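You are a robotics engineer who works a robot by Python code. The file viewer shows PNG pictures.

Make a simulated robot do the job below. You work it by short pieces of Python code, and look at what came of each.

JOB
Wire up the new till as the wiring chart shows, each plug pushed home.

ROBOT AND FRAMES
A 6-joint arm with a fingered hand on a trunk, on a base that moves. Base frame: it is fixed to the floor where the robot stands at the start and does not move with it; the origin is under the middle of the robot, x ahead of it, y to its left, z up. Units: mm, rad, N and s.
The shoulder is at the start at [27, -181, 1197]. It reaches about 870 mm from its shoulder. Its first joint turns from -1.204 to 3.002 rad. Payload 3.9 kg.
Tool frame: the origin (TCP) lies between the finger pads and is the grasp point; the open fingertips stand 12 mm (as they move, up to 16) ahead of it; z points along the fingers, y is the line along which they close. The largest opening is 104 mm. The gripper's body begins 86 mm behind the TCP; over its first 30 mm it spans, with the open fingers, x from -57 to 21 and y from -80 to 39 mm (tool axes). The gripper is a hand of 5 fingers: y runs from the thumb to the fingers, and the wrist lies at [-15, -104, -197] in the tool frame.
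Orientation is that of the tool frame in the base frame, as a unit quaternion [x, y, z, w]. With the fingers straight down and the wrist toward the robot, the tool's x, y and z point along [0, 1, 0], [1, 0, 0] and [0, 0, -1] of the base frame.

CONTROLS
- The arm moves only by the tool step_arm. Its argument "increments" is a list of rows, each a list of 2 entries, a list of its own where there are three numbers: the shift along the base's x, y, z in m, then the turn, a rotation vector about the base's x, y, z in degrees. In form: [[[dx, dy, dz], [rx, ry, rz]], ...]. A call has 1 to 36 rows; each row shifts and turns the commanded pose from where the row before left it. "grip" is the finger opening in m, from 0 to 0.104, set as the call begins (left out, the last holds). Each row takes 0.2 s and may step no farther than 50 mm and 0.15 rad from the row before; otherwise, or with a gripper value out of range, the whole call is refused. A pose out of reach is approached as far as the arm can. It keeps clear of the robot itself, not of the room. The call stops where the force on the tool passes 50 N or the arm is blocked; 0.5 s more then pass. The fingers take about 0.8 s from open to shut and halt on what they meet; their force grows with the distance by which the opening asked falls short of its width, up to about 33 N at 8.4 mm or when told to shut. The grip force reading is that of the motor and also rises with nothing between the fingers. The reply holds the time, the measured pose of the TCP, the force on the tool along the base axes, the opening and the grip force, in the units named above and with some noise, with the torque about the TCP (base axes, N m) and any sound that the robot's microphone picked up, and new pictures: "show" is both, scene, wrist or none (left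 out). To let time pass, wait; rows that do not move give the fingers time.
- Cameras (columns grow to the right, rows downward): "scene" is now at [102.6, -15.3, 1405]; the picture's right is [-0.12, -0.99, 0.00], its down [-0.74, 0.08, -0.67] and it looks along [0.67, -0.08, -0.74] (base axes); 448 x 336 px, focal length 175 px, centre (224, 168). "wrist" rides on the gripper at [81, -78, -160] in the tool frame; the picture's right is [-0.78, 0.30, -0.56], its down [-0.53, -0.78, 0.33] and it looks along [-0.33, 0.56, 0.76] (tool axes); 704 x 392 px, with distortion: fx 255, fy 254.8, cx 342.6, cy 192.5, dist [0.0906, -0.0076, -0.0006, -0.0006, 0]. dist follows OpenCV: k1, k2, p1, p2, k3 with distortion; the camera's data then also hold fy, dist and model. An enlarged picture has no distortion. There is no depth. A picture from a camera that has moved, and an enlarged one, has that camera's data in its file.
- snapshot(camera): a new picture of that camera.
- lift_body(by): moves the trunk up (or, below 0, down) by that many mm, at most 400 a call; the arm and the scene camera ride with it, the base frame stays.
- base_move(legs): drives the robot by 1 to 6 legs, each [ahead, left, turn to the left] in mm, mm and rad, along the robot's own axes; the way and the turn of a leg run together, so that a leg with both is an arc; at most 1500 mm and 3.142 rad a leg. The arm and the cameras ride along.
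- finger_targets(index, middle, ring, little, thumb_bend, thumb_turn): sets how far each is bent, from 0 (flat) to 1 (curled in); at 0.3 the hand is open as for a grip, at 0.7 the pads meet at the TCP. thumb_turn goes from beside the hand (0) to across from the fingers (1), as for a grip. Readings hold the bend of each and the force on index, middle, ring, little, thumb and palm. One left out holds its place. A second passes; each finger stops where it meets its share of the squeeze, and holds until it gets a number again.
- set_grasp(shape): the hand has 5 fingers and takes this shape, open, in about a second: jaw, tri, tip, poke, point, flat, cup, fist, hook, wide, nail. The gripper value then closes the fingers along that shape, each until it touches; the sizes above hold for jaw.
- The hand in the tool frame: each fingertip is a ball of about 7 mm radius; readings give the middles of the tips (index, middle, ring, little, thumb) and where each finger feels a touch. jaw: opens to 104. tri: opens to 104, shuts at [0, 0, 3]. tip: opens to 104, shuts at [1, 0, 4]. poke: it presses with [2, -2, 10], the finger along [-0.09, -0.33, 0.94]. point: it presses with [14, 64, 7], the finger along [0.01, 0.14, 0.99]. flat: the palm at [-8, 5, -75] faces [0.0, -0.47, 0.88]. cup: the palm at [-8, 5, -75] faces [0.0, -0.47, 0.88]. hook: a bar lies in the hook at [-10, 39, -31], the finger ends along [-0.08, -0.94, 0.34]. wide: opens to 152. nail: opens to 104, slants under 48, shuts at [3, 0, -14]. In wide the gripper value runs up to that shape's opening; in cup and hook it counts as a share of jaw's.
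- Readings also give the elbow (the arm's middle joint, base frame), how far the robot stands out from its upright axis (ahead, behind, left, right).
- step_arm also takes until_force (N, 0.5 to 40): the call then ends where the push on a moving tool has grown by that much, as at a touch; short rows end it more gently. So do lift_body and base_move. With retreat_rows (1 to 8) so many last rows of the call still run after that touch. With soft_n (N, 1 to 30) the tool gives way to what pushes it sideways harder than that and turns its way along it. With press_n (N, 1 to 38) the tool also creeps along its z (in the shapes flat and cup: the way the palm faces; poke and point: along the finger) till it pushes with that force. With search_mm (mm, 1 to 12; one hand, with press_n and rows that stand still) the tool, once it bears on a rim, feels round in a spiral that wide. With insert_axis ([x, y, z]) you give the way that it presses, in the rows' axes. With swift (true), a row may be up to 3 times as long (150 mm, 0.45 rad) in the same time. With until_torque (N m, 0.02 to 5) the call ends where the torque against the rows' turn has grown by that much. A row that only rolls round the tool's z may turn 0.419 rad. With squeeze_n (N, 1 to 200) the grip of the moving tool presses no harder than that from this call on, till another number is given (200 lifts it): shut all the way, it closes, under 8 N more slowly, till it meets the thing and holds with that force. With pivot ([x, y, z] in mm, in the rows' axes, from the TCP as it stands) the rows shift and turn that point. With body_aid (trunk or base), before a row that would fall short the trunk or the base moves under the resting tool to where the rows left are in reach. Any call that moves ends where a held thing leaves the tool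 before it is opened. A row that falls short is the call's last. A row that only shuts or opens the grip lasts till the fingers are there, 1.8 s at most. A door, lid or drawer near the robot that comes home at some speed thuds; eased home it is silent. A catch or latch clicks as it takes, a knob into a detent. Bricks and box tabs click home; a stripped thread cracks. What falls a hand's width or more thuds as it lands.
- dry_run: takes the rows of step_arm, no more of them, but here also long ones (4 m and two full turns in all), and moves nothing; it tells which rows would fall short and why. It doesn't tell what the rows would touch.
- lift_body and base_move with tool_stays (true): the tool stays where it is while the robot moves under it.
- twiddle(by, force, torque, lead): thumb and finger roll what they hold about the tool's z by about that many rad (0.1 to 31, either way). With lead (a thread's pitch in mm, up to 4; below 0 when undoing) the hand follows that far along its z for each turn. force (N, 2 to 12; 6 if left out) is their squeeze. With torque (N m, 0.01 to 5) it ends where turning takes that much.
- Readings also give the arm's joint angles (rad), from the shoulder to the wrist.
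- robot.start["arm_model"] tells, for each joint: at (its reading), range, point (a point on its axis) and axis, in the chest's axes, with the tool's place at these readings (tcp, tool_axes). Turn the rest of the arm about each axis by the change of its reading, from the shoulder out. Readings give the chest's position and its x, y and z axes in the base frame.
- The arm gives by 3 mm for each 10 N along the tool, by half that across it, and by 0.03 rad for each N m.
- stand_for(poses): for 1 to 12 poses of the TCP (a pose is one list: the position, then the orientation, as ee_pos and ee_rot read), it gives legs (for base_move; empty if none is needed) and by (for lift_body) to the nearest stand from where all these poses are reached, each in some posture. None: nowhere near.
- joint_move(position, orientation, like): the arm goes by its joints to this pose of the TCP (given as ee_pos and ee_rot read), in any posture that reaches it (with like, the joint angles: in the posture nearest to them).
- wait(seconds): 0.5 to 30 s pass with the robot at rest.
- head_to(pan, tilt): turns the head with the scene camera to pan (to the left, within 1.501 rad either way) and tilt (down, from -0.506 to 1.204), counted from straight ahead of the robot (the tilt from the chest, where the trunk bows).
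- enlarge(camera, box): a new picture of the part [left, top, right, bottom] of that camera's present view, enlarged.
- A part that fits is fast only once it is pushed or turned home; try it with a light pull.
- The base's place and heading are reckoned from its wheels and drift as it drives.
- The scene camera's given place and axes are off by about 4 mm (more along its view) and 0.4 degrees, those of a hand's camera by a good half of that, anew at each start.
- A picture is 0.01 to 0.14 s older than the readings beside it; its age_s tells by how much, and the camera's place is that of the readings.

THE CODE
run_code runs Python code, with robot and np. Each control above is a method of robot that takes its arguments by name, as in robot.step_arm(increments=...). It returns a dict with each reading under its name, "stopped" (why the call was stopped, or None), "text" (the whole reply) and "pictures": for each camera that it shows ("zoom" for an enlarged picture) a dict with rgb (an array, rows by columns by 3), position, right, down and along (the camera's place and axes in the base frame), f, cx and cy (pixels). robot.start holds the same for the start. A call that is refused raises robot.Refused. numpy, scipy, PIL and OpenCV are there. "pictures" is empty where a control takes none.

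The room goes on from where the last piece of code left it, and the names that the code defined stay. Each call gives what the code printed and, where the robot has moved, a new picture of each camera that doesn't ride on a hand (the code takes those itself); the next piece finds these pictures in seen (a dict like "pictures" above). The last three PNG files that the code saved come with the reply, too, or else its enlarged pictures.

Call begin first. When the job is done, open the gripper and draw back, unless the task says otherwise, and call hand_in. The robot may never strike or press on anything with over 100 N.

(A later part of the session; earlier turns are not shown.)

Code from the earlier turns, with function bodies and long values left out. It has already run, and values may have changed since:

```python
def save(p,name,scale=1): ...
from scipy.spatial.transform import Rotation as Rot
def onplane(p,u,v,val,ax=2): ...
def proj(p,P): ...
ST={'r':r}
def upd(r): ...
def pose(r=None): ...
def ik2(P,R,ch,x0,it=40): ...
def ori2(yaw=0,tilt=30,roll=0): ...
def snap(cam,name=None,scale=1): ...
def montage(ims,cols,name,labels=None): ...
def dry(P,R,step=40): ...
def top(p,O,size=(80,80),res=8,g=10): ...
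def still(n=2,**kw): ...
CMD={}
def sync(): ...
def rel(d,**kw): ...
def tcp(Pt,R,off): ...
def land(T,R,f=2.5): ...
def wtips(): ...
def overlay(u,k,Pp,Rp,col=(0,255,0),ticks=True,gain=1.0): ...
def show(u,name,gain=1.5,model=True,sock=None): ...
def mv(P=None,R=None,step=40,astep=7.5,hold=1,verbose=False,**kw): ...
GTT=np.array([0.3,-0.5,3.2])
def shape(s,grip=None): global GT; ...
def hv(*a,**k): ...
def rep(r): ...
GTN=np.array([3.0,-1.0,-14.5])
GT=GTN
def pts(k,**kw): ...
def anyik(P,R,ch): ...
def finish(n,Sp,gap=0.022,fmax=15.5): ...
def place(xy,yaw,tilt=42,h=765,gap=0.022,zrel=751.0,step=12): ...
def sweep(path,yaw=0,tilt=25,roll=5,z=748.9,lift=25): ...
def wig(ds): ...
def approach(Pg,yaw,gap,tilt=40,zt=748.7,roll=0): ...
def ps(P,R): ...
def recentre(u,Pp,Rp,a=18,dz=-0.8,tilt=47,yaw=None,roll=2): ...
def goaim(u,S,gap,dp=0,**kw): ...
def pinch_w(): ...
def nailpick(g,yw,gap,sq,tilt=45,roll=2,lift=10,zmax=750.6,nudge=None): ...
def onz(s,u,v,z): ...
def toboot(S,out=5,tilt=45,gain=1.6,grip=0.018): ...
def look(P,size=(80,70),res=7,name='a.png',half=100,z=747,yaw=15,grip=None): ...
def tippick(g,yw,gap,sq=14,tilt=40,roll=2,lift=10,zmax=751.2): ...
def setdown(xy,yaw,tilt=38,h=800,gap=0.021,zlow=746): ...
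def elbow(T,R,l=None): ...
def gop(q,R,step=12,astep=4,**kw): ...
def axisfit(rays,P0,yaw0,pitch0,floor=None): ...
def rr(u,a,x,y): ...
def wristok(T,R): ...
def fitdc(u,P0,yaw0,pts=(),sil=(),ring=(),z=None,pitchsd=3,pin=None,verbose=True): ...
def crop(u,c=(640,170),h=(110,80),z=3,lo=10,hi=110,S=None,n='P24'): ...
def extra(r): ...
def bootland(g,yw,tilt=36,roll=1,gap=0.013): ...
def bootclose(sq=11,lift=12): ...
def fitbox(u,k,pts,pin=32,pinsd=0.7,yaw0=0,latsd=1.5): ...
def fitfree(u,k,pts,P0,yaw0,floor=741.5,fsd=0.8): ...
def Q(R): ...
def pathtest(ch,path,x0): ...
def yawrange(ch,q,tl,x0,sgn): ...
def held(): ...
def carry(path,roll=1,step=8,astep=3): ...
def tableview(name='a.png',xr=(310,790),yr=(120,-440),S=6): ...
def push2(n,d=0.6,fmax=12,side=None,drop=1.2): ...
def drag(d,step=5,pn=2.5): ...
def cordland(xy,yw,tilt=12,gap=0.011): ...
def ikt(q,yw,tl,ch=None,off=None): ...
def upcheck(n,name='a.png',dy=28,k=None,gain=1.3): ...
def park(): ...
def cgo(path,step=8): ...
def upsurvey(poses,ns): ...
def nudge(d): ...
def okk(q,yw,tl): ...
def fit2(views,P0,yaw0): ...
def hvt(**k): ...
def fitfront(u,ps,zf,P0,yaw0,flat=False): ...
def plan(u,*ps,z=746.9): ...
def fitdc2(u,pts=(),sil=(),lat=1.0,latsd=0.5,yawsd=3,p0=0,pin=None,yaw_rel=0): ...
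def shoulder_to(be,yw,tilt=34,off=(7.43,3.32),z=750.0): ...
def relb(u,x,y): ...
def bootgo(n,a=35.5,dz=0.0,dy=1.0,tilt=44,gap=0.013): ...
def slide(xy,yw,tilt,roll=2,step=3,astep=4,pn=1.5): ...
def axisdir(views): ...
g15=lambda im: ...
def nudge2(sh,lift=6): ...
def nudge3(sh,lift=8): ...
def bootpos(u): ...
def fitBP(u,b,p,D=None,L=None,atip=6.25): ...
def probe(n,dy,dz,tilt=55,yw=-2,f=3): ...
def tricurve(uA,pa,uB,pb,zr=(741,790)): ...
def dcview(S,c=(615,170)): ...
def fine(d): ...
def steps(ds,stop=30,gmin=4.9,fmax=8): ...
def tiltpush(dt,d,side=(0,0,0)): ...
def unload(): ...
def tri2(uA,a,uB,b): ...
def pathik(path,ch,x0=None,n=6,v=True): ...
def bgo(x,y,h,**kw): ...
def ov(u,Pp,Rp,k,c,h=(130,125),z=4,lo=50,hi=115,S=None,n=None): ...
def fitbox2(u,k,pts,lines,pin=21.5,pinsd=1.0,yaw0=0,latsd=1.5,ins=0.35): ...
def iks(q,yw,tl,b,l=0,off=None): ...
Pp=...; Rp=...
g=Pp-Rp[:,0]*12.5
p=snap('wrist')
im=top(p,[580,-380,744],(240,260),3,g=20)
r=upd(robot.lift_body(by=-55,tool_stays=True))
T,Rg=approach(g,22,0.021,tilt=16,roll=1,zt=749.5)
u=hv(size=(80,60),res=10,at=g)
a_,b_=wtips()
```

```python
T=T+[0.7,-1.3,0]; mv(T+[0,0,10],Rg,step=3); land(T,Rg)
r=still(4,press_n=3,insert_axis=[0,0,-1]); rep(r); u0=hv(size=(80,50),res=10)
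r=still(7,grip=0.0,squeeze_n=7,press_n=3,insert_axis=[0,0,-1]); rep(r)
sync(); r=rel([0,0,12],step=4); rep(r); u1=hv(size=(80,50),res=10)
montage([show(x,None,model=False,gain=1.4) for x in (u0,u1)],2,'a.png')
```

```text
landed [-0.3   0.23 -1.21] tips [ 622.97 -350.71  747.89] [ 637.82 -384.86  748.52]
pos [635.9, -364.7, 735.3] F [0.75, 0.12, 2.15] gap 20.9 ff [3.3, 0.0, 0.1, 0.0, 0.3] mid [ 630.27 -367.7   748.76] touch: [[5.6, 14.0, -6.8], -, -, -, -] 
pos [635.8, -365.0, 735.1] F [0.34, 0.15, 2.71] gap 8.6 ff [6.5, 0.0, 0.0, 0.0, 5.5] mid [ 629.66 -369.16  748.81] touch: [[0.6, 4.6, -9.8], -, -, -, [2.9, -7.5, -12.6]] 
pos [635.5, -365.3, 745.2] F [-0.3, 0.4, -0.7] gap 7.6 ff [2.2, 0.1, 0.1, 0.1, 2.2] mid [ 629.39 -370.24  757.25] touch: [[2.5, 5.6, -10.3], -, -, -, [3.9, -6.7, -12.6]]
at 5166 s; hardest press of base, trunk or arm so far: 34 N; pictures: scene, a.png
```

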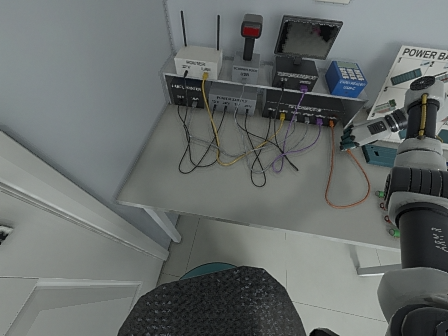

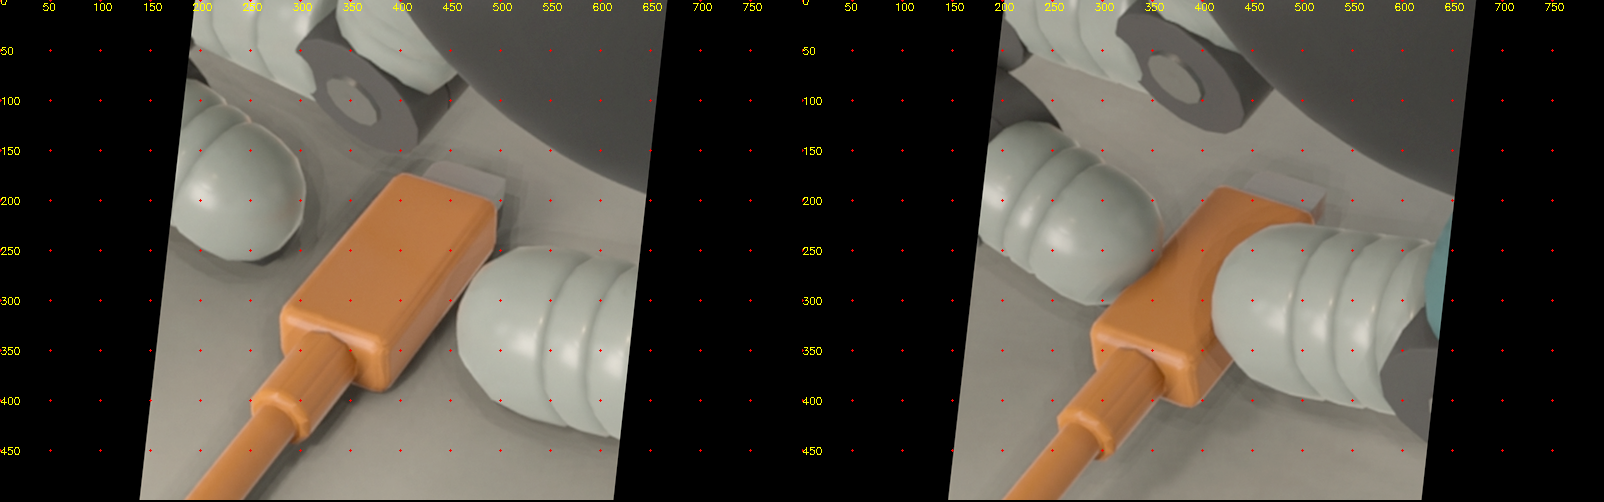

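```python
ok=carry([((622,-366,785),22,16)])
ch=(np.array(ST['r']['chest position']),np.array(ST['r']['chest axes']).T)
for q,yw in (((535,-285),70),((535,-285),60),((500,-275),70),((500,-275),60),((470,-268),65),((470,-268),55)):
    for tl,off in ((16,GTN),(35,GTT)):
        R=ori2(yw,tl,1); T=tcp([q[0],q[1],748],R,off); x=np.delete(np.array(ST['r']['joint angles']),2); P0,R0=pose(); rv=Rot.from_matrix(R@R0.T).as_rotvec()
        for k in range(1,9): x,e,el=ik2(P0+(T-P0)*k/8,Rot.from_rotvec(rv*k/8).as_matrix()@R0,ch,x,80)
        print(q,yw,tl,dry(T,R)[:45],'e%.0f'%e,x.round(2),el.round())
tableview('b.png')
```

```text
(622, -366, 785) 22 gap 6.9 2.6 2.6 [1.0, -0.2, 0.1] 
(535, -285) 70 16 would fall short: row 1, 2, 3, 4, 5, 6, 7 (ro e103 [ 0.79  0.88  1.36  1.55 -2.01 -2.3 ] [ 318. -336.  873.]
(535, -285) 70 35 would fall short: row 4, 7 (row 4: joint 5 at e37 [ 0.66  1.06  1.31  1.89 -2.01 -2.52] [ 287. -381.  900.]
(535, -285) 60 16 would fall short: row 2, 4, 6 (row 2: joint 5 e53 [ 0.7   0.95  1.42  1.66 -2.01 -2.15] [ 299. -357.  878.]
(535, -285) 60 35 every row is in reach e0 [ 0.49  1.18  1.4   2.04 -1.88 -2.44] [ 261. -409.  924.]
(500, -275) 70 16 would fall short: row 2, 4, 6 (row 2: joint 5 e54 [ 0.58  1.01  1.58  1.76 -2.01 -2.19] [ 279. -376.  881.]
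(500, -275) 70 35 every row is in reach e0 [ 0.4   1.24  1.5   2.1  -1.91 -2.53] [ 250. -419.  935.]
(500, -275) 60 16 every row is in reach e0 [ 0.49  1.1   1.62  1.85 -2.   -2.09] [ 263. -397.  900.]
(500, -275) 60 35 every row is in reach e0 [ 0.16  1.45  1.56  2.31 -1.6  -2.54] [ 236. -440.  994.]
(470, -268) 65 16 every row is in reach e0 [ 0.35  1.22  1.74  1.95 -1.9  -2.13] [ 246. -418.  926.]
(470, -268) 65 35 would fall short: row 7 (row 7: the arm can't e2 [-0.16  1.74  1.6   2.6  -1.42 -2.82] [ 257. -431. 1077.]
(470, -268) 55 16 every row is in reach e0 [ 0.21  1.37  1.76  2.08 -1.65 -2.09] [ 236. -436.  972.]
(470, -268) 55 35 would fall short: row 5, 6 (row 5: the arm ca e49 [-0.34  1.95  1.65  2.84 -1.09 -2.85] [ 237. -443. 1021.]
at 5167 s; hardest press of base, trunk or arm so far: 34 N; pictures: scene, b.png
```

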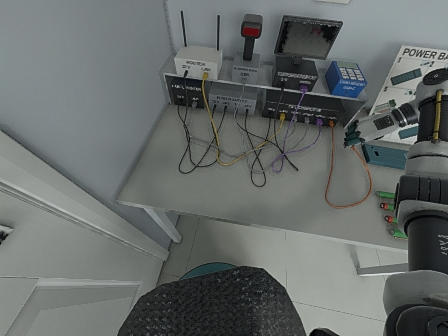

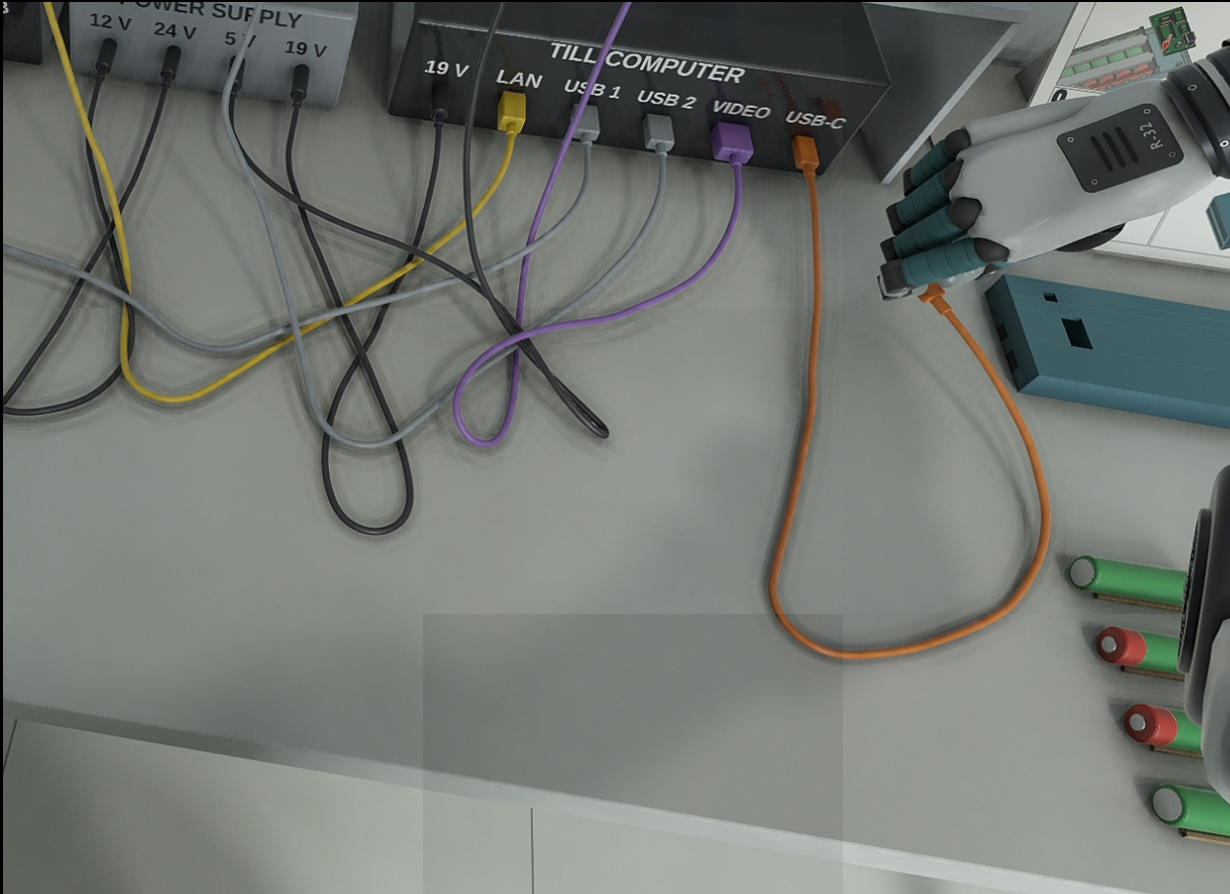

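```python
ok=carry([((580,-330,785),33,18),((535,-290,782),48,20),((503,-265,775),59,20)],step=7); print(ok,ST['r']['joint angles'])
u=hv(size=(110,80),res=8,half=90); show(u,'a.png',model=False)
im=top(u['src'],[495,-290,743.8],(110,110),7); save(dict(rgb=im),'b.png'); tableview('c.png')
```

```text
(580, -330, 785) 33 gap 6.9 2.6 2.6 [0.5, -0.6, 0.5] 
(535, -290, 782) 48 gap 6.9 2.5 2.7 [-0.2, -0.1, -0.2] 
(503, -265, 775) 59 gap 6.9 2.6 2.7 [-0.6, -0.3, -1.2] 
True [0.48, 1.18, 0.0, 1.665, 1.972, -1.911, -2.066]
at 5175 s; hardest press of base, trunk or arm so far: 34 N; pictures: scene, a.png, b.png, c.png
```

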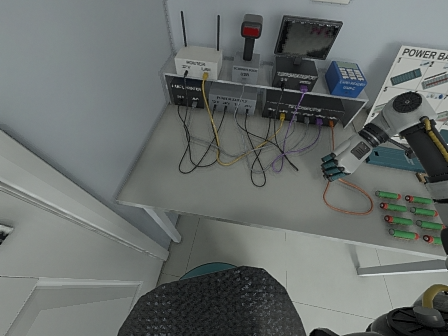

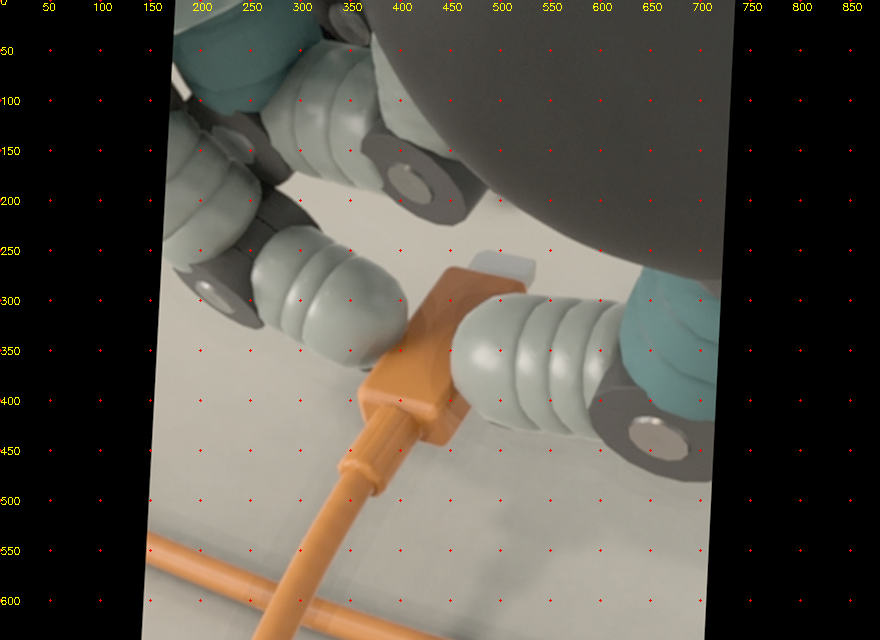

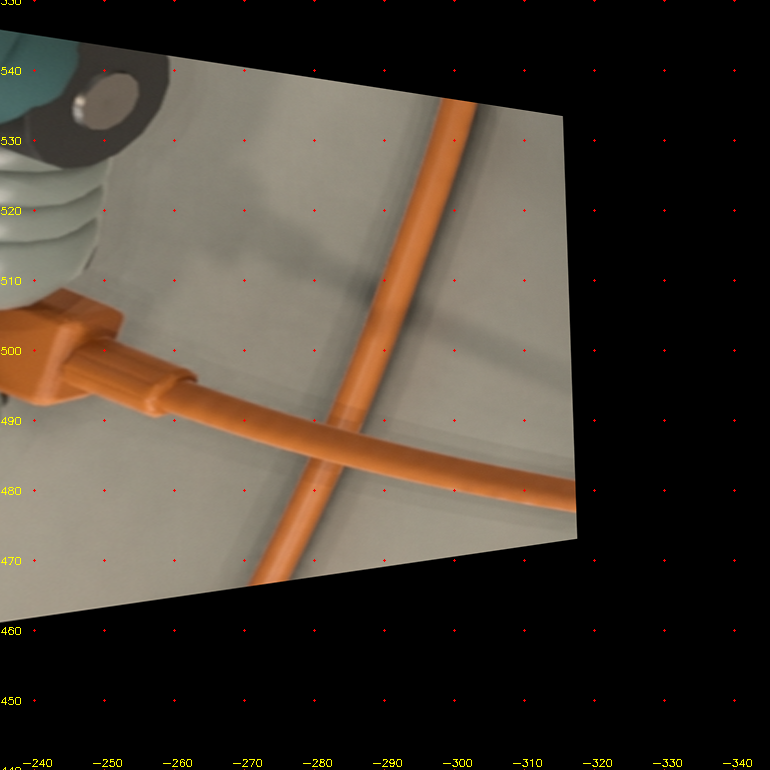

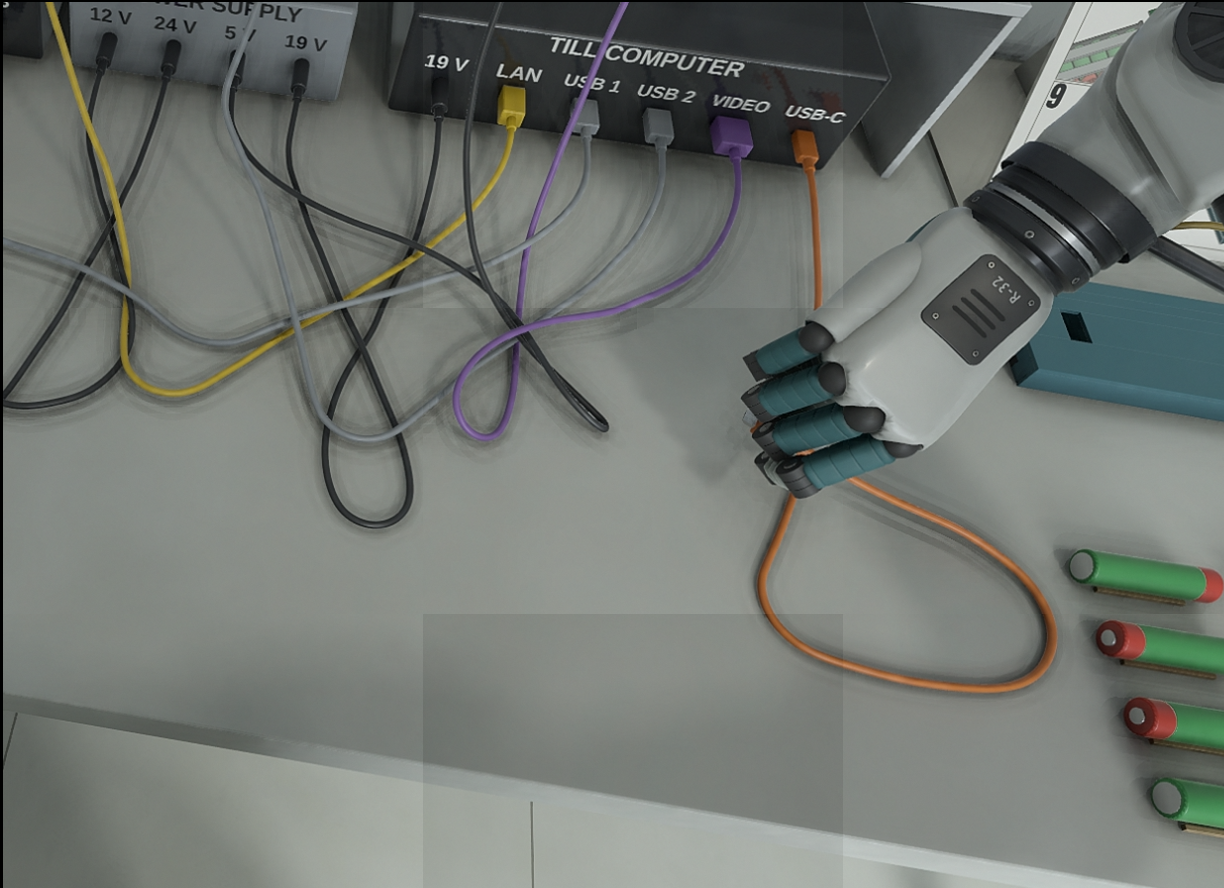

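```python
ok=carry([((502.5,-272,762),59,20)],step=4)
r=mv(tcp([502.5,-272,752.5],CMD['R'],GT),step=2,until_force=1.8); rep(r)
u=hv(size=(80,60),res=10); show(u,'a.png',model=False); print(wtips())
```

```text
(502.5, -272, 762) 59 gap 6.9 2.6 2.7 [0.0, 0.4, -0.3] 
pos [506.1, -265.6, 738.2] F [0.4, 0.5, 1.0] gap 6.9 ff [2.7, 0.0, 0.1, 0.0, 3.1] mid [ 503.88 -273.44  749.88] touch: [[3.6, 4.4, -10.4], -, -, -, [4.0, -7.6, -12.7]] 
(array([ 493.72, -268.16,  748.66]), array([ 514.06, -278.85,  751.34]))
at 5178 s; hardest press of base, trunk or arm so far: 34 N; pictures: scene, a.png
```

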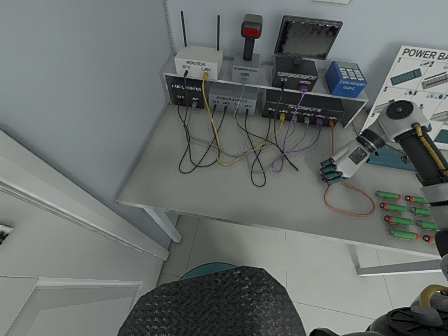

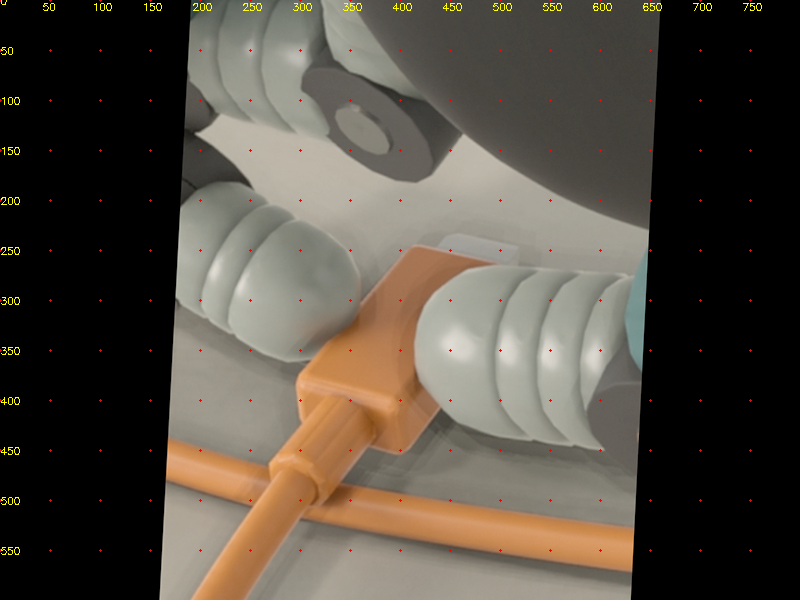

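```python
rel([0,0,2],step=2); rel([-1.2,-3.0,0],step=2); r=rel([0,0,-2.5],step=1,until_force=1.5); rep(r); u0=hv(size=(80,60),res=8)
r=still(5,grip=0.020); rep(r); u1=hv(size=(80,60),res=8)
rel([0,0,32],step=8); print(pinch_w()); 
if pinch_w()[2]>775: shape('tip',0.018)
Rg=ori2(64,33,1); T=tcp([501,-277,778],Rg,GT); print(dry(T,Rg)[:80]); mv(T,Rg,step=8,astep=4)
u=hv(size=(80,60),res=10,at=[502,-274,747]); montage([show(x,None,model=False,gain=1.3) for x in (u0,u1)],2,'b.png'); show(u,'a.png',model=False,gain=1.3)
```

```text
pos [504.7, -267.9, 740.7] F [0.1, 1.3, 0.9] gap 6.9 ff [2.7, 0.1, 0.0, 0.1, 2.8] mid [ 502.49 -275.7   752.4 ] touch: [[2.7, 4.9, -10.4], -, -, -, [3.8, -7.3, -12.9]] 
pos [504.8, -267.8, 740.4] F [-0.06, 0.11, -0.07] gap 20.2 ff [0.0, 0.1, 0.0, 0.0, 0.1] mid [ 501.18 -274.1   753.08]  
[ 501.96 -273.51  784.47]
every row is in reach
at 5190 s; hardest press of base, trunk or arm so far: 34 N; pictures: scene, b.png, a.png
```

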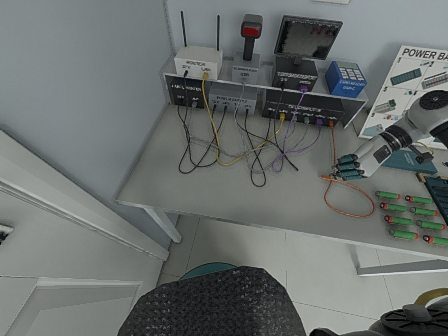

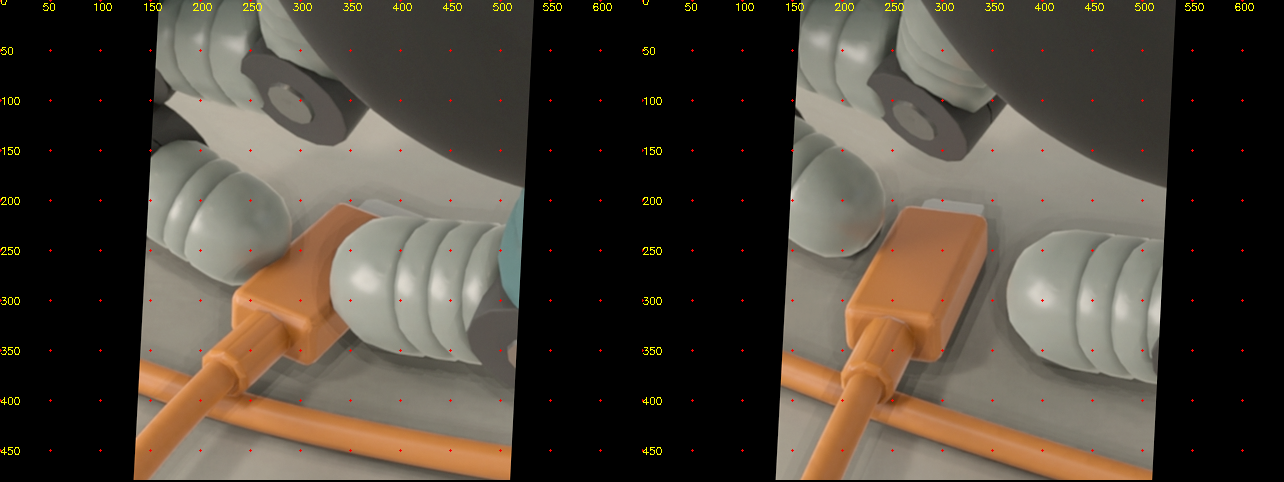

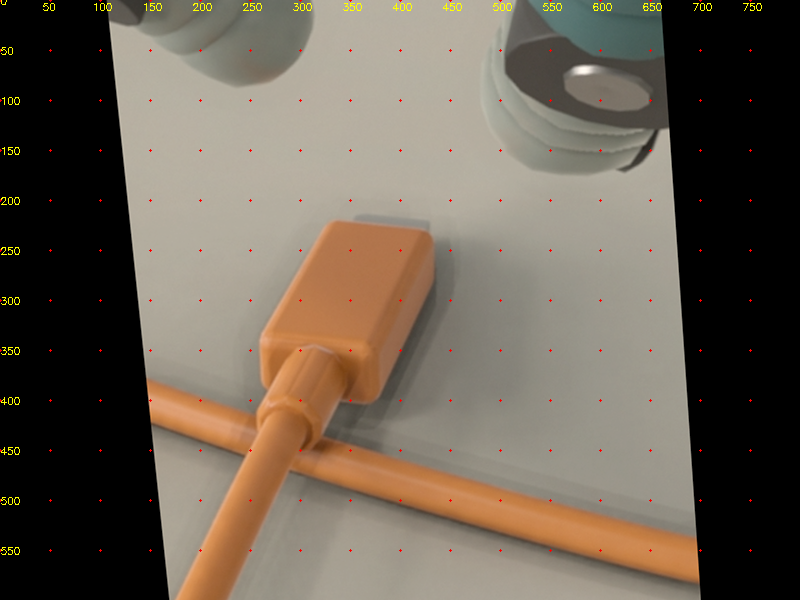

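```python
Pp,Rp=fitfree(u,'usbc',pts('usbc',ftl=(331,222),ftr=(430,232),rtr=(371,350),rtl=(262,341),rbr=(373,402),rbl=(264,388),boot=(288,424)),np.array([503,-260,745.]),78)
print(Rp.T@(onplane(u,300,455,743.6)-Pp)); I2=(Pp,Rp)
g=Pp-Rp[:,0]*20; print(g)
for yw in (76,72,68):
  for tl in (33,37,40):
    R=ori2(yw,tl,1); T=tcp([g[0],g[1],747.5],R,GT); print(yw,tl,dry(T,R)[:70])
save(dict(rgb=overlay(u,'usbc',Pp,Rp,gain=1.3)),'a.png')
```

```text
front [ 499.92 -260.76  743.92] ypr [76.47 -4.36 -2.87] a17 [ 495.95 -277.24  745.21] res [-1.  -0.2  1.1 -0.2  0.8 -0.9 -1.  -2.1  1.   0.8 -0.3  1.1 -0.6  1.1 -1.3 -0.5]
[-34.42  -1.14  -3.01]
[ 495.25 -280.15  745.44]
76 33 every row is in reach
76 37 every row is in reach
76 40 every row is in reach
72 33 every row is in reach
72 37 every row is in reach
72 40 every row is in reach
68 33 every row is in reach
68 37 every row is in reach
68 40 every row is in reach
at 5190 s; hardest press of base, trunk or arm so far: 34 N; pictures: scene, a.png
```

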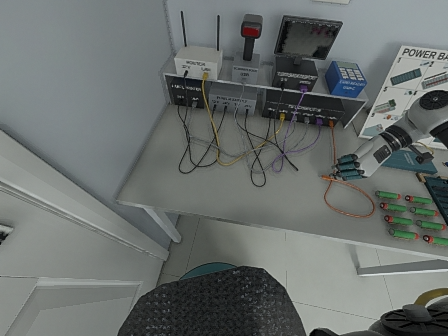

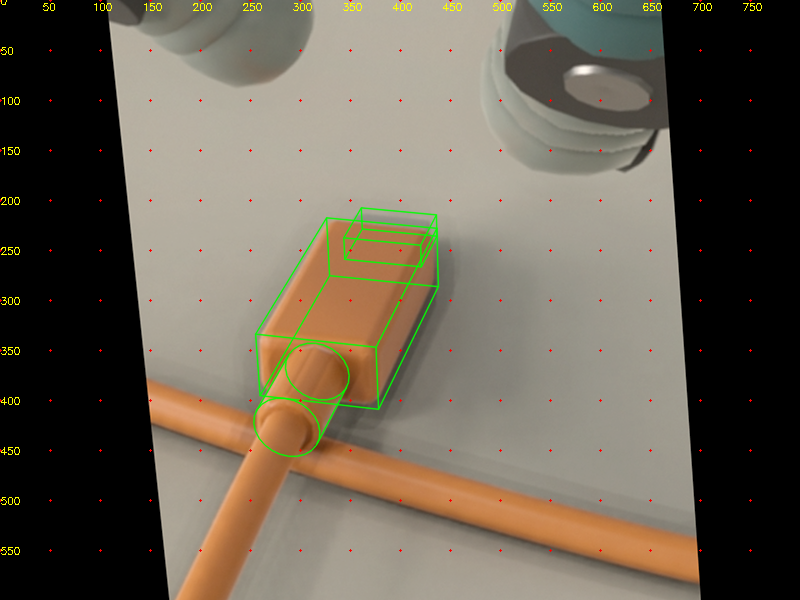

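```python
g=Pp-Rp[:,0]*21.5
Rg=ori2(75,37,0.5); T=tcp([g[0],g[1],749.0],Rg,GT); mv(T+[0,0,20],Rg,step=5,astep=3); mv(T+[0,0,12],Rg,step=4); mv(T+[0,0,11],Rg); land(T,Rg,f=2)
r=still(4,press_n=2.5,insert_axis=[0,0,-1]); rep(r); sync()
u=hv(size=(70,56),res=12); show(u,'a.png',model=False,gain=1.3); print(Rp.T@(wtips()[0]-Pp),Rp.T@(wtips()[1]-Pp),ST['r']['joint angles'])
```

```text
landed [-0.   -1.09  1.26] tips [ 478.87 -277.64  750.02] [ 511.84 -286.72  749.92]
pos [493.7, -283.8, 751.0] F [0.22, 0.16, 2.14] gap 19.6 ff [1.8, 0.0, 0.0, 0.0, 1.2] mid [ 494.68 -282.    748.62] touch: [[2.7, 18.0, 12.5], -, -, -, [4.4, -20.6, 12.3]] 
[-22.86  11.34   2.9 ] [-22.93 -13.98   2.46] [0.421, 1.223, 0.0, 1.485, 2.096, -1.979, -2.604]
at 5197 s; hardest press of base, trunk or arm so far: 34 N; pictures: scene, a.png
```

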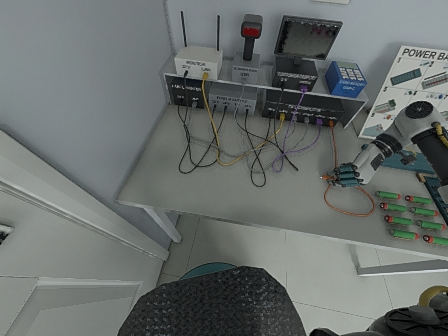

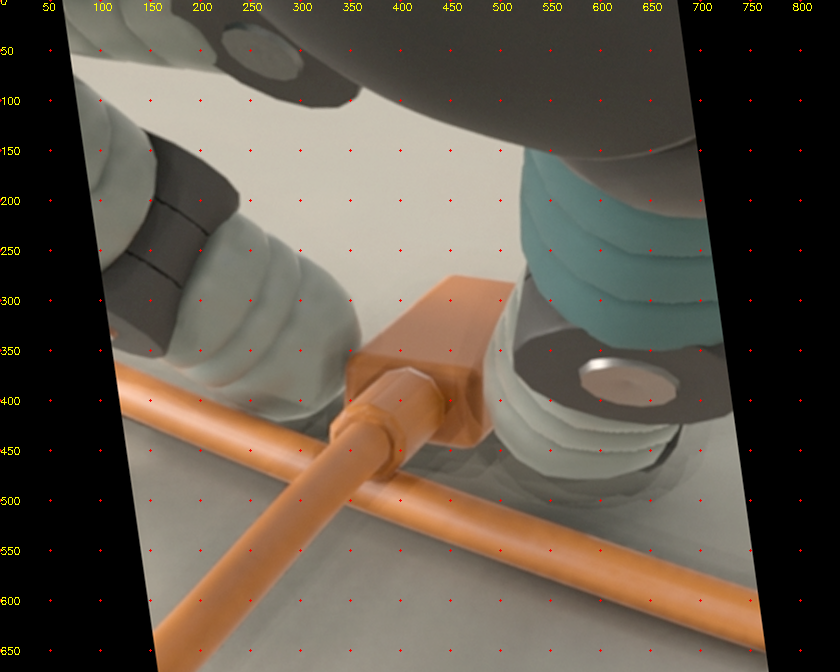

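```python
rel(np.r_[Rp[:2,0]*1.3,0.3],step=1.5); r=still(3,press_n=1.5,insert_axis=[0,0,-1]); rep(r); sync(); print(Rp.T@(wtips()[0]-Pp),Rp.T@(wtips()[1]-Pp))
r=still(8,grip=0.0,squeeze_n=6); rep(r); u0=hv(size=(70,56),res=12)
if held() and r['finger_gap']>4.5:
    r=rel([0,0,8],step=2); rep(r)
u=hv(size=(70,56),res=12); montage([show(x,None,model=False,gain=1.3) for x in (u0,u)],2,'a.png')
```

```text
pos [494.5, -282.1, 752.3] F [-0.84, -0.25, 2.19] gap 20.2 ff [0.0, 0.1, 0.0, 0.0, 2.1] mid [ 496.18 -280.35  749.63] touch: [-, -, -, -, [2.4, -21.5, 11.9]] 
[-19.49  15.72   4.91] [-21.09 -18.02   3.35]
pos [494.4, -282.3, 752.4] F [-0.3, -0.05, 2.29] gap 7.5 ff [6.8, 0.0, 0.1, 0.0, 6.5] mid [ 494.45 -280.78  749.77] touch: [[0.6, 6.8, 6.3], -, -, -, [1.3, -5.7, 4.1]] 
pos [494.0, -282.7, 759.2] F [-0.3, 0.3, 1.0] gap 5.9 ff [3.0, 0.0, 0.1, 0.0, 3.1] mid [ 495.76 -280.95  755.35] touch: [[1.8, 5.9, 4.3], -, -, -, [1.0, -5.2, 4.3]]
at 5204 s; hardest press of base, trunk or arm so far: 34 N; pictures: scene, a.png
```

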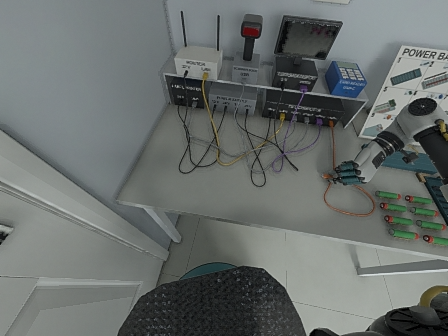

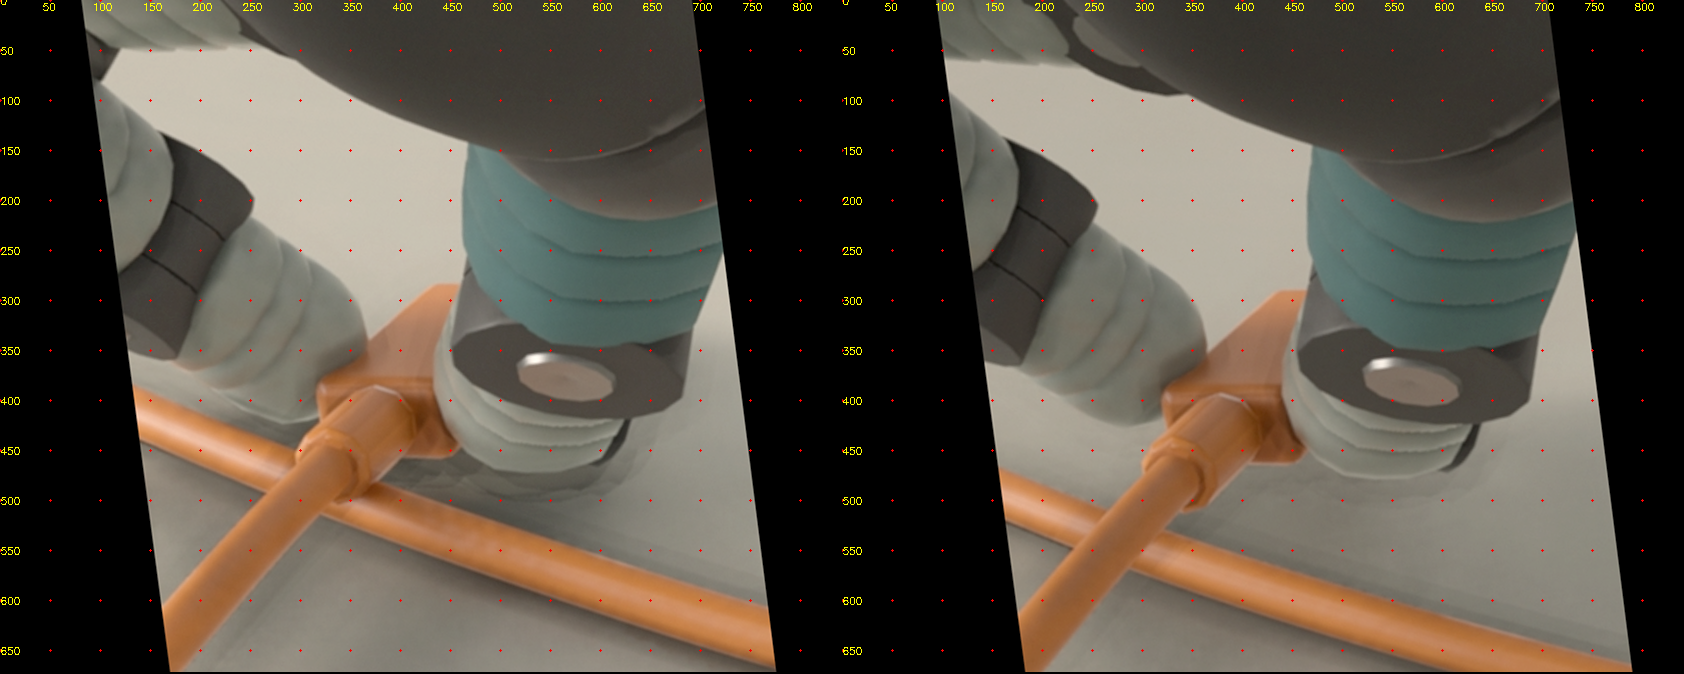

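```python
ax=np.r_[Rp[:2,0]/np.linalg.norm(Rp[:2,0]),0]
print('leg in plug',Rp.T@(onplane(u,400,563,743.4)-Pp), pinch_w())
rel(-ax*5.5,step=2); r=rel([0,0,-7],step=1,until_force=1.5); rep(r); u0=hv(size=(70,56),res=12)
r=still(5,grip=0.017); rep(r); u=hv(size=(70,56),res=12); montage([show(x,None,model=False,gain=1.3) for x in (u0,u)],2,'a.png')
```

```text
leg in plug [-29.81  -3.89  -2.99] [ 496.06 -280.75  755.45]
pos [492.8, -288.1, 754.1] F [-0.6, 0.3, 1.0] gap 7.4 ff [3.7, 0.1, 0.0, 0.0, 4.2] mid [ 493.93 -286.75  750.72] touch: [[0.9, 6.2, 4.4], -, -, -, [1.1, -5.1, 3.6]] ["stopped in row 7: the force on the tool changed by as much as was asked; the commanded pose now lies on the row's line, as far along as the tool got"]
pos [492.8, -288.2, 754.1] F [0.1, 0.09, 0.41] gap 16.8 ff [0.1, 0.1, 0.0, 0.0, 0.1] mid [ 494.09 -286.34  751.69]
at 5209 s; hardest press of base, trunk or arm so far: 34 N; pictures: scene, a.png
```

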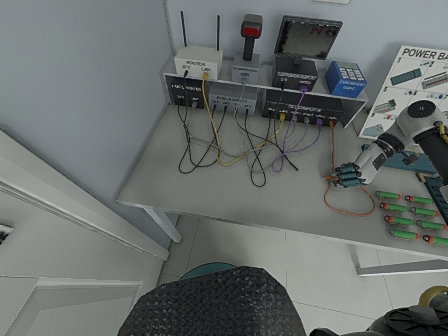

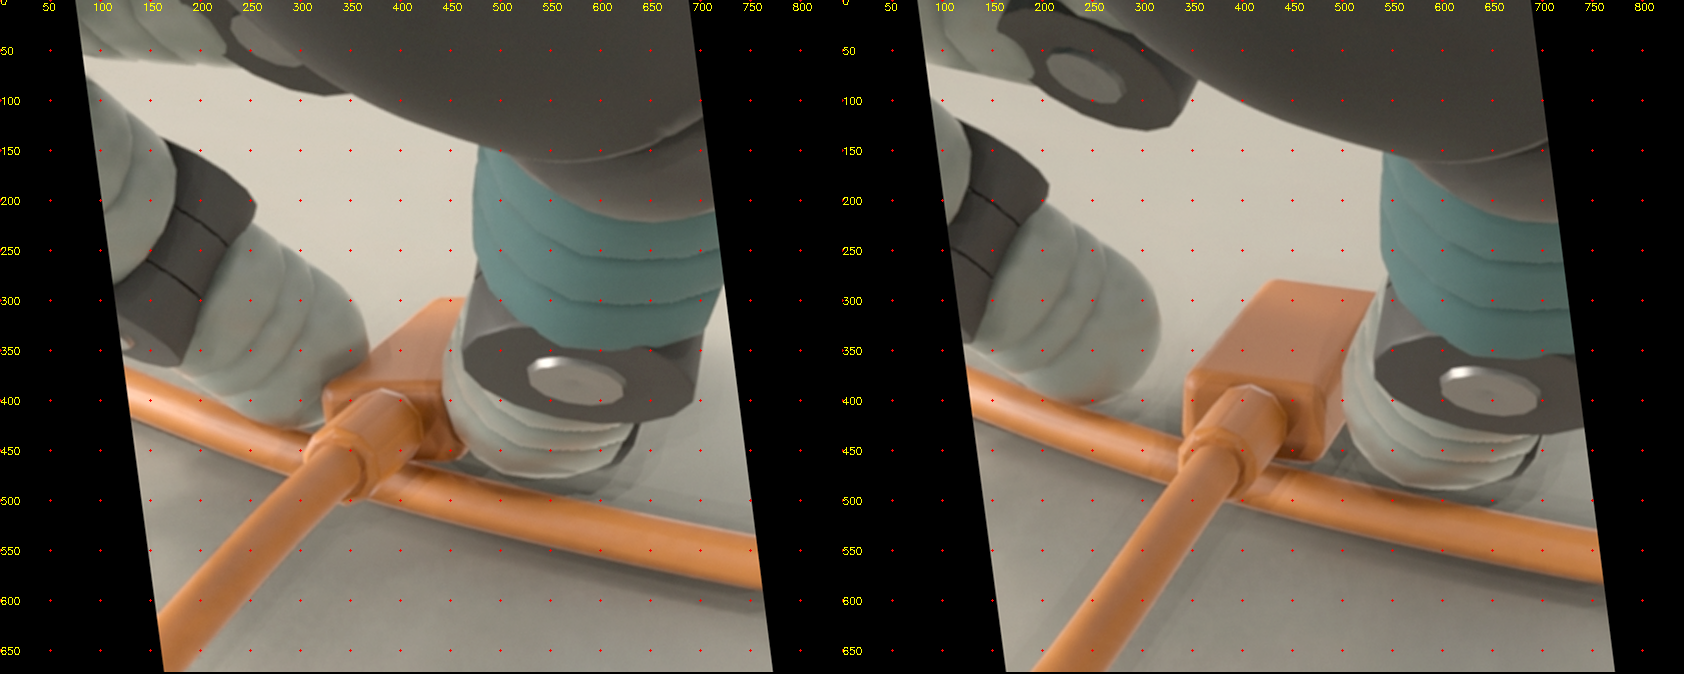

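```python
Pp,Rp=fitfree(u,'usbc',pts('usbc',ftl=(430,281),ftr=(535,293),rtl=(344,374),rtr=(477,388),rbr=(475,459),boot=(376,460)),np.array([497,-267,745.]),82)
print('leg',[ (Rp.T@(onplane(u,x,y,743.4)-Pp)).round(1) for x,y in ((200,412),(300,452),(500,506),(650,537))])
sync(); r=still(6,press_n=3,insert_axis=[0,0,-1]); rep(r); sync(); print(Rp.T@(wtips()[0]-Pp),Rp.T@(wtips()[1]-Pp))
u=hv(size=(70,56),res=12); show(u,'a.png',model=False,gain=1.3)
```

```text
front [ 496.64 -261.36  744.16] ypr [84.79 -3.32 -0.42] a17 [ 495.1  -278.26  745.15] res [-2.3 -0.   2.4  0.1  0.2 -0.6  0.1 -0.4  0.3 -0.2 -0.5  0.8 -1.  -0.1]
leg [array([-24.1,  18.7,  -2. ]), array([-29. ,   8.1,  -2.4]), array([-33.7, -10.1,  -2.8]), array([-35.4, -22.5,  -3. ])]
pos [493.1, -287.3, 751.5] F [-0.17, 0.27, 1.62] gap 16.6 ff [1.2, 0.1, 0.0, 0.0, 1.2] mid [ 493.14 -286.41  748.77] touch: [[1.2, 7.5, 3.6], -, -, -, [2.1, -4.0, 1.2]] 
[-23.43  12.09   1.97] [-27.56  -9.71   4.32]
at 5212 s; hardest press of base, trunk or arm so far: 34 N; pictures: scene, a.png
```

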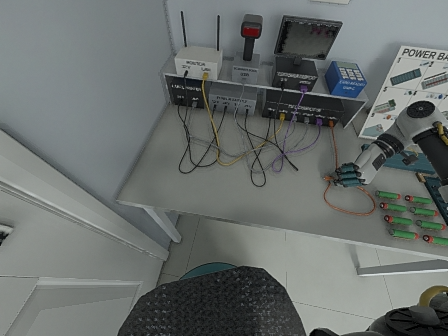

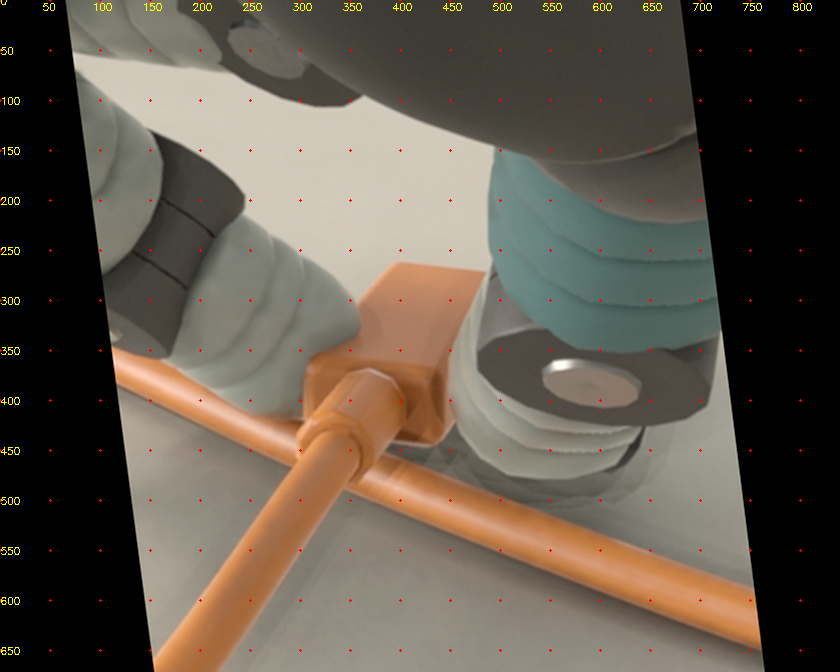

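```python
rel([0,0,4],step=2,grip=0.020); still(3); u=hv(size=(70,56),res=12); show(u,'a.png',model=False,gain=1.3); print(wtips(),ST['r']['joint angles'])
```

```text
(array([ 477.68, -281.24,  754.17]), array([ 512.07, -290.42,  753.53])) [0.426, 1.232, 0.0, 1.477, 2.105, -1.991, -2.601]
at 5214 s; hardest press of base, trunk or arm so far: 34 N; pictures: scene, a.png
```

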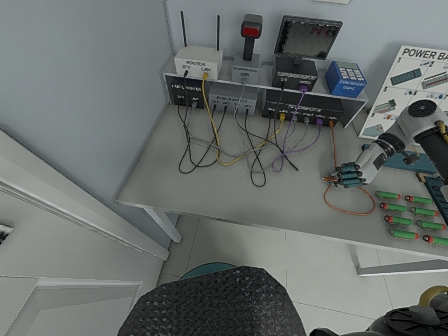

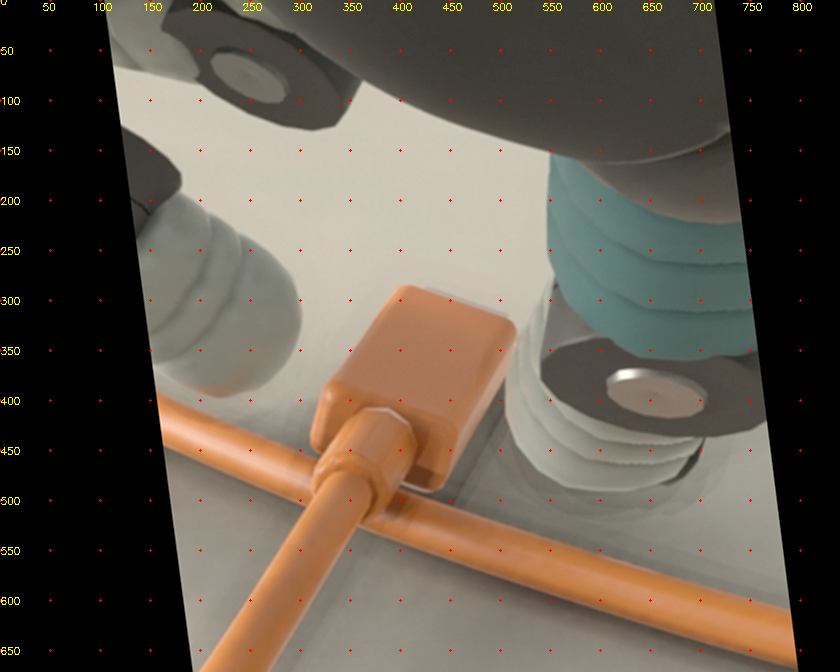

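```python
Pp,Rp=fitfree(u,'usbc',pts('usbc',ftl=(403,287),ftr=(515,322),rtl=(326,387),rtr=(453,428),rbr=(440,490),rbl=(311,446),boot=(352,483)),np.array([497,-267,745.]),82,floor=742.3)
print('leg',[ (Rp.T@(onplane(u,x,y,743.4)-Pp)).round(1) for x,y in ((200,432),(300,477),(500,546),(650,592))]); print(Rp.T@(wtips()[0]-Pp),Rp.T@(wtips()[1]-Pp))
save(dict(rgb=overlay(u,'usbc',Pp,Rp,gain=1.3)),'a.png')
```

```text
front [ 494.19 -262.61  744.81] ypr [86.28 -2.69 12.16] a17 [ 493.09 -279.55  745.61] res [-1.  -0.3  0.9  0.2  0.  -1.5  1.1 -1.4 -0.1  0.2 -0.   1.  -0.9  1.2 -1.1  2. ]
leg [array([-22.2,  15.9,  -5.9]), array([-28.1,   5.3,  -3.9]), array([-35.4, -12.9,  -0.4]), array([-39.6, -25.1,   2.1])]
[-20.08  16.7    5.02] [-26.97 -17.63  11.44]
at 5214 s; hardest press of base, trunk or arm so far: 34 N; pictures: a.png
```

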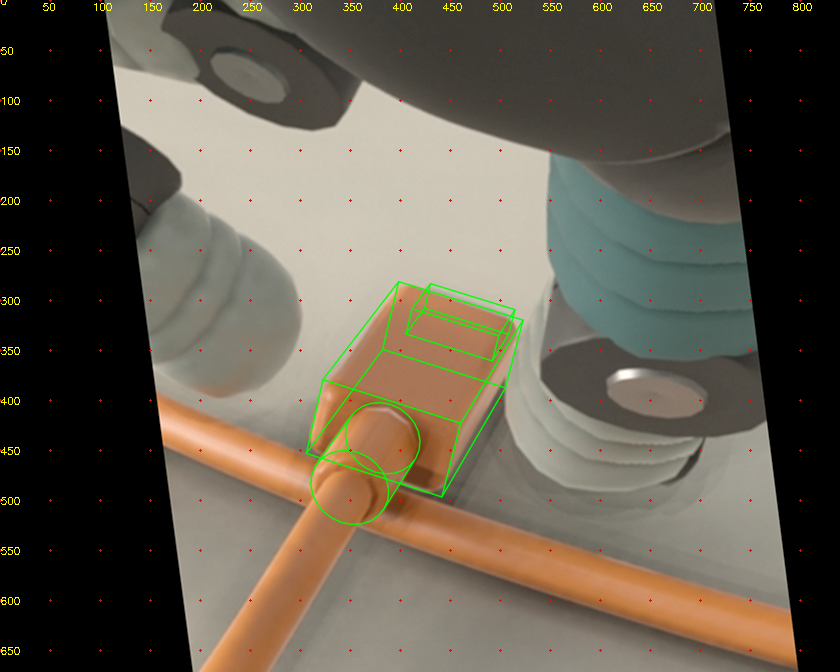

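```python
g=Pp-Rp[:,0]*18.5; Rg=ori2(75,37,1.5); T=tcp([g[0],g[1],749.0],Rg,GT); mv(T+[0,0,6],Rg,step=2); land(T,Rg,f=1.8)
r=still(3,press_n=2.0,insert_axis=[0,0,-1]); rep(r)
r=still(7,grip=0.0,squeeze_n=6,press_n=2.0,insert_axis=[0,0,-1]); rep(r); sync(); u0=hv(size=(70,56),res=12); print(pinch_w())
if held() and ST['r']['finger_gap']>4.5:
    r=rel([0,0,6],step=2); rep(r)
u=hv(size=(70,56),res=12); montage([show(x,None,model=False,gain=1.3) for x in (u0,u)],2,'a.png')
```

```text
landed [ 0.15 -0.93 -0.45] tips [ 476.57 -277.05  748.67] [ 510.43 -286.27  748.15]
pos [492.3, -283.7, 751.6] F [0.0, -0.72, 2.19] gap 17.8 ff [0.0, 0.0, 0.1, 0.1, 1.7] mid [ 493.51 -281.86  748.72] touch: [-, -, -, -, [2.9, -21.2, 12.0]] 
pos [492.2, -283.5, 751.4] F [-0.16, 0.26, 1.67] gap 5.2 ff [4.5, 0.0, 0.0, 0.0, 3.5] mid [ 493.84 -281.96  748.74] touch: [[1.3, 5.8, 7.1], -, -, -, [0.9, -6.9, 4.8]] 
[ 493.84 -281.96  748.74]
pos [491.9, -283.9, 756.5] F [-0.2, 0.0, 0.1] gap 5.0 ff [1.3, 0.1, 0.0, 0.0, 1.3] mid [ 493.81 -283.68  753.93] touch: [[3.3, 0.9, 4.4], -, -, -, [2.6, -3.7, 6.3]]
at 5221 s; hardest press of base, trunk or arm so far: 34 N; pictures: scene, a.png
```

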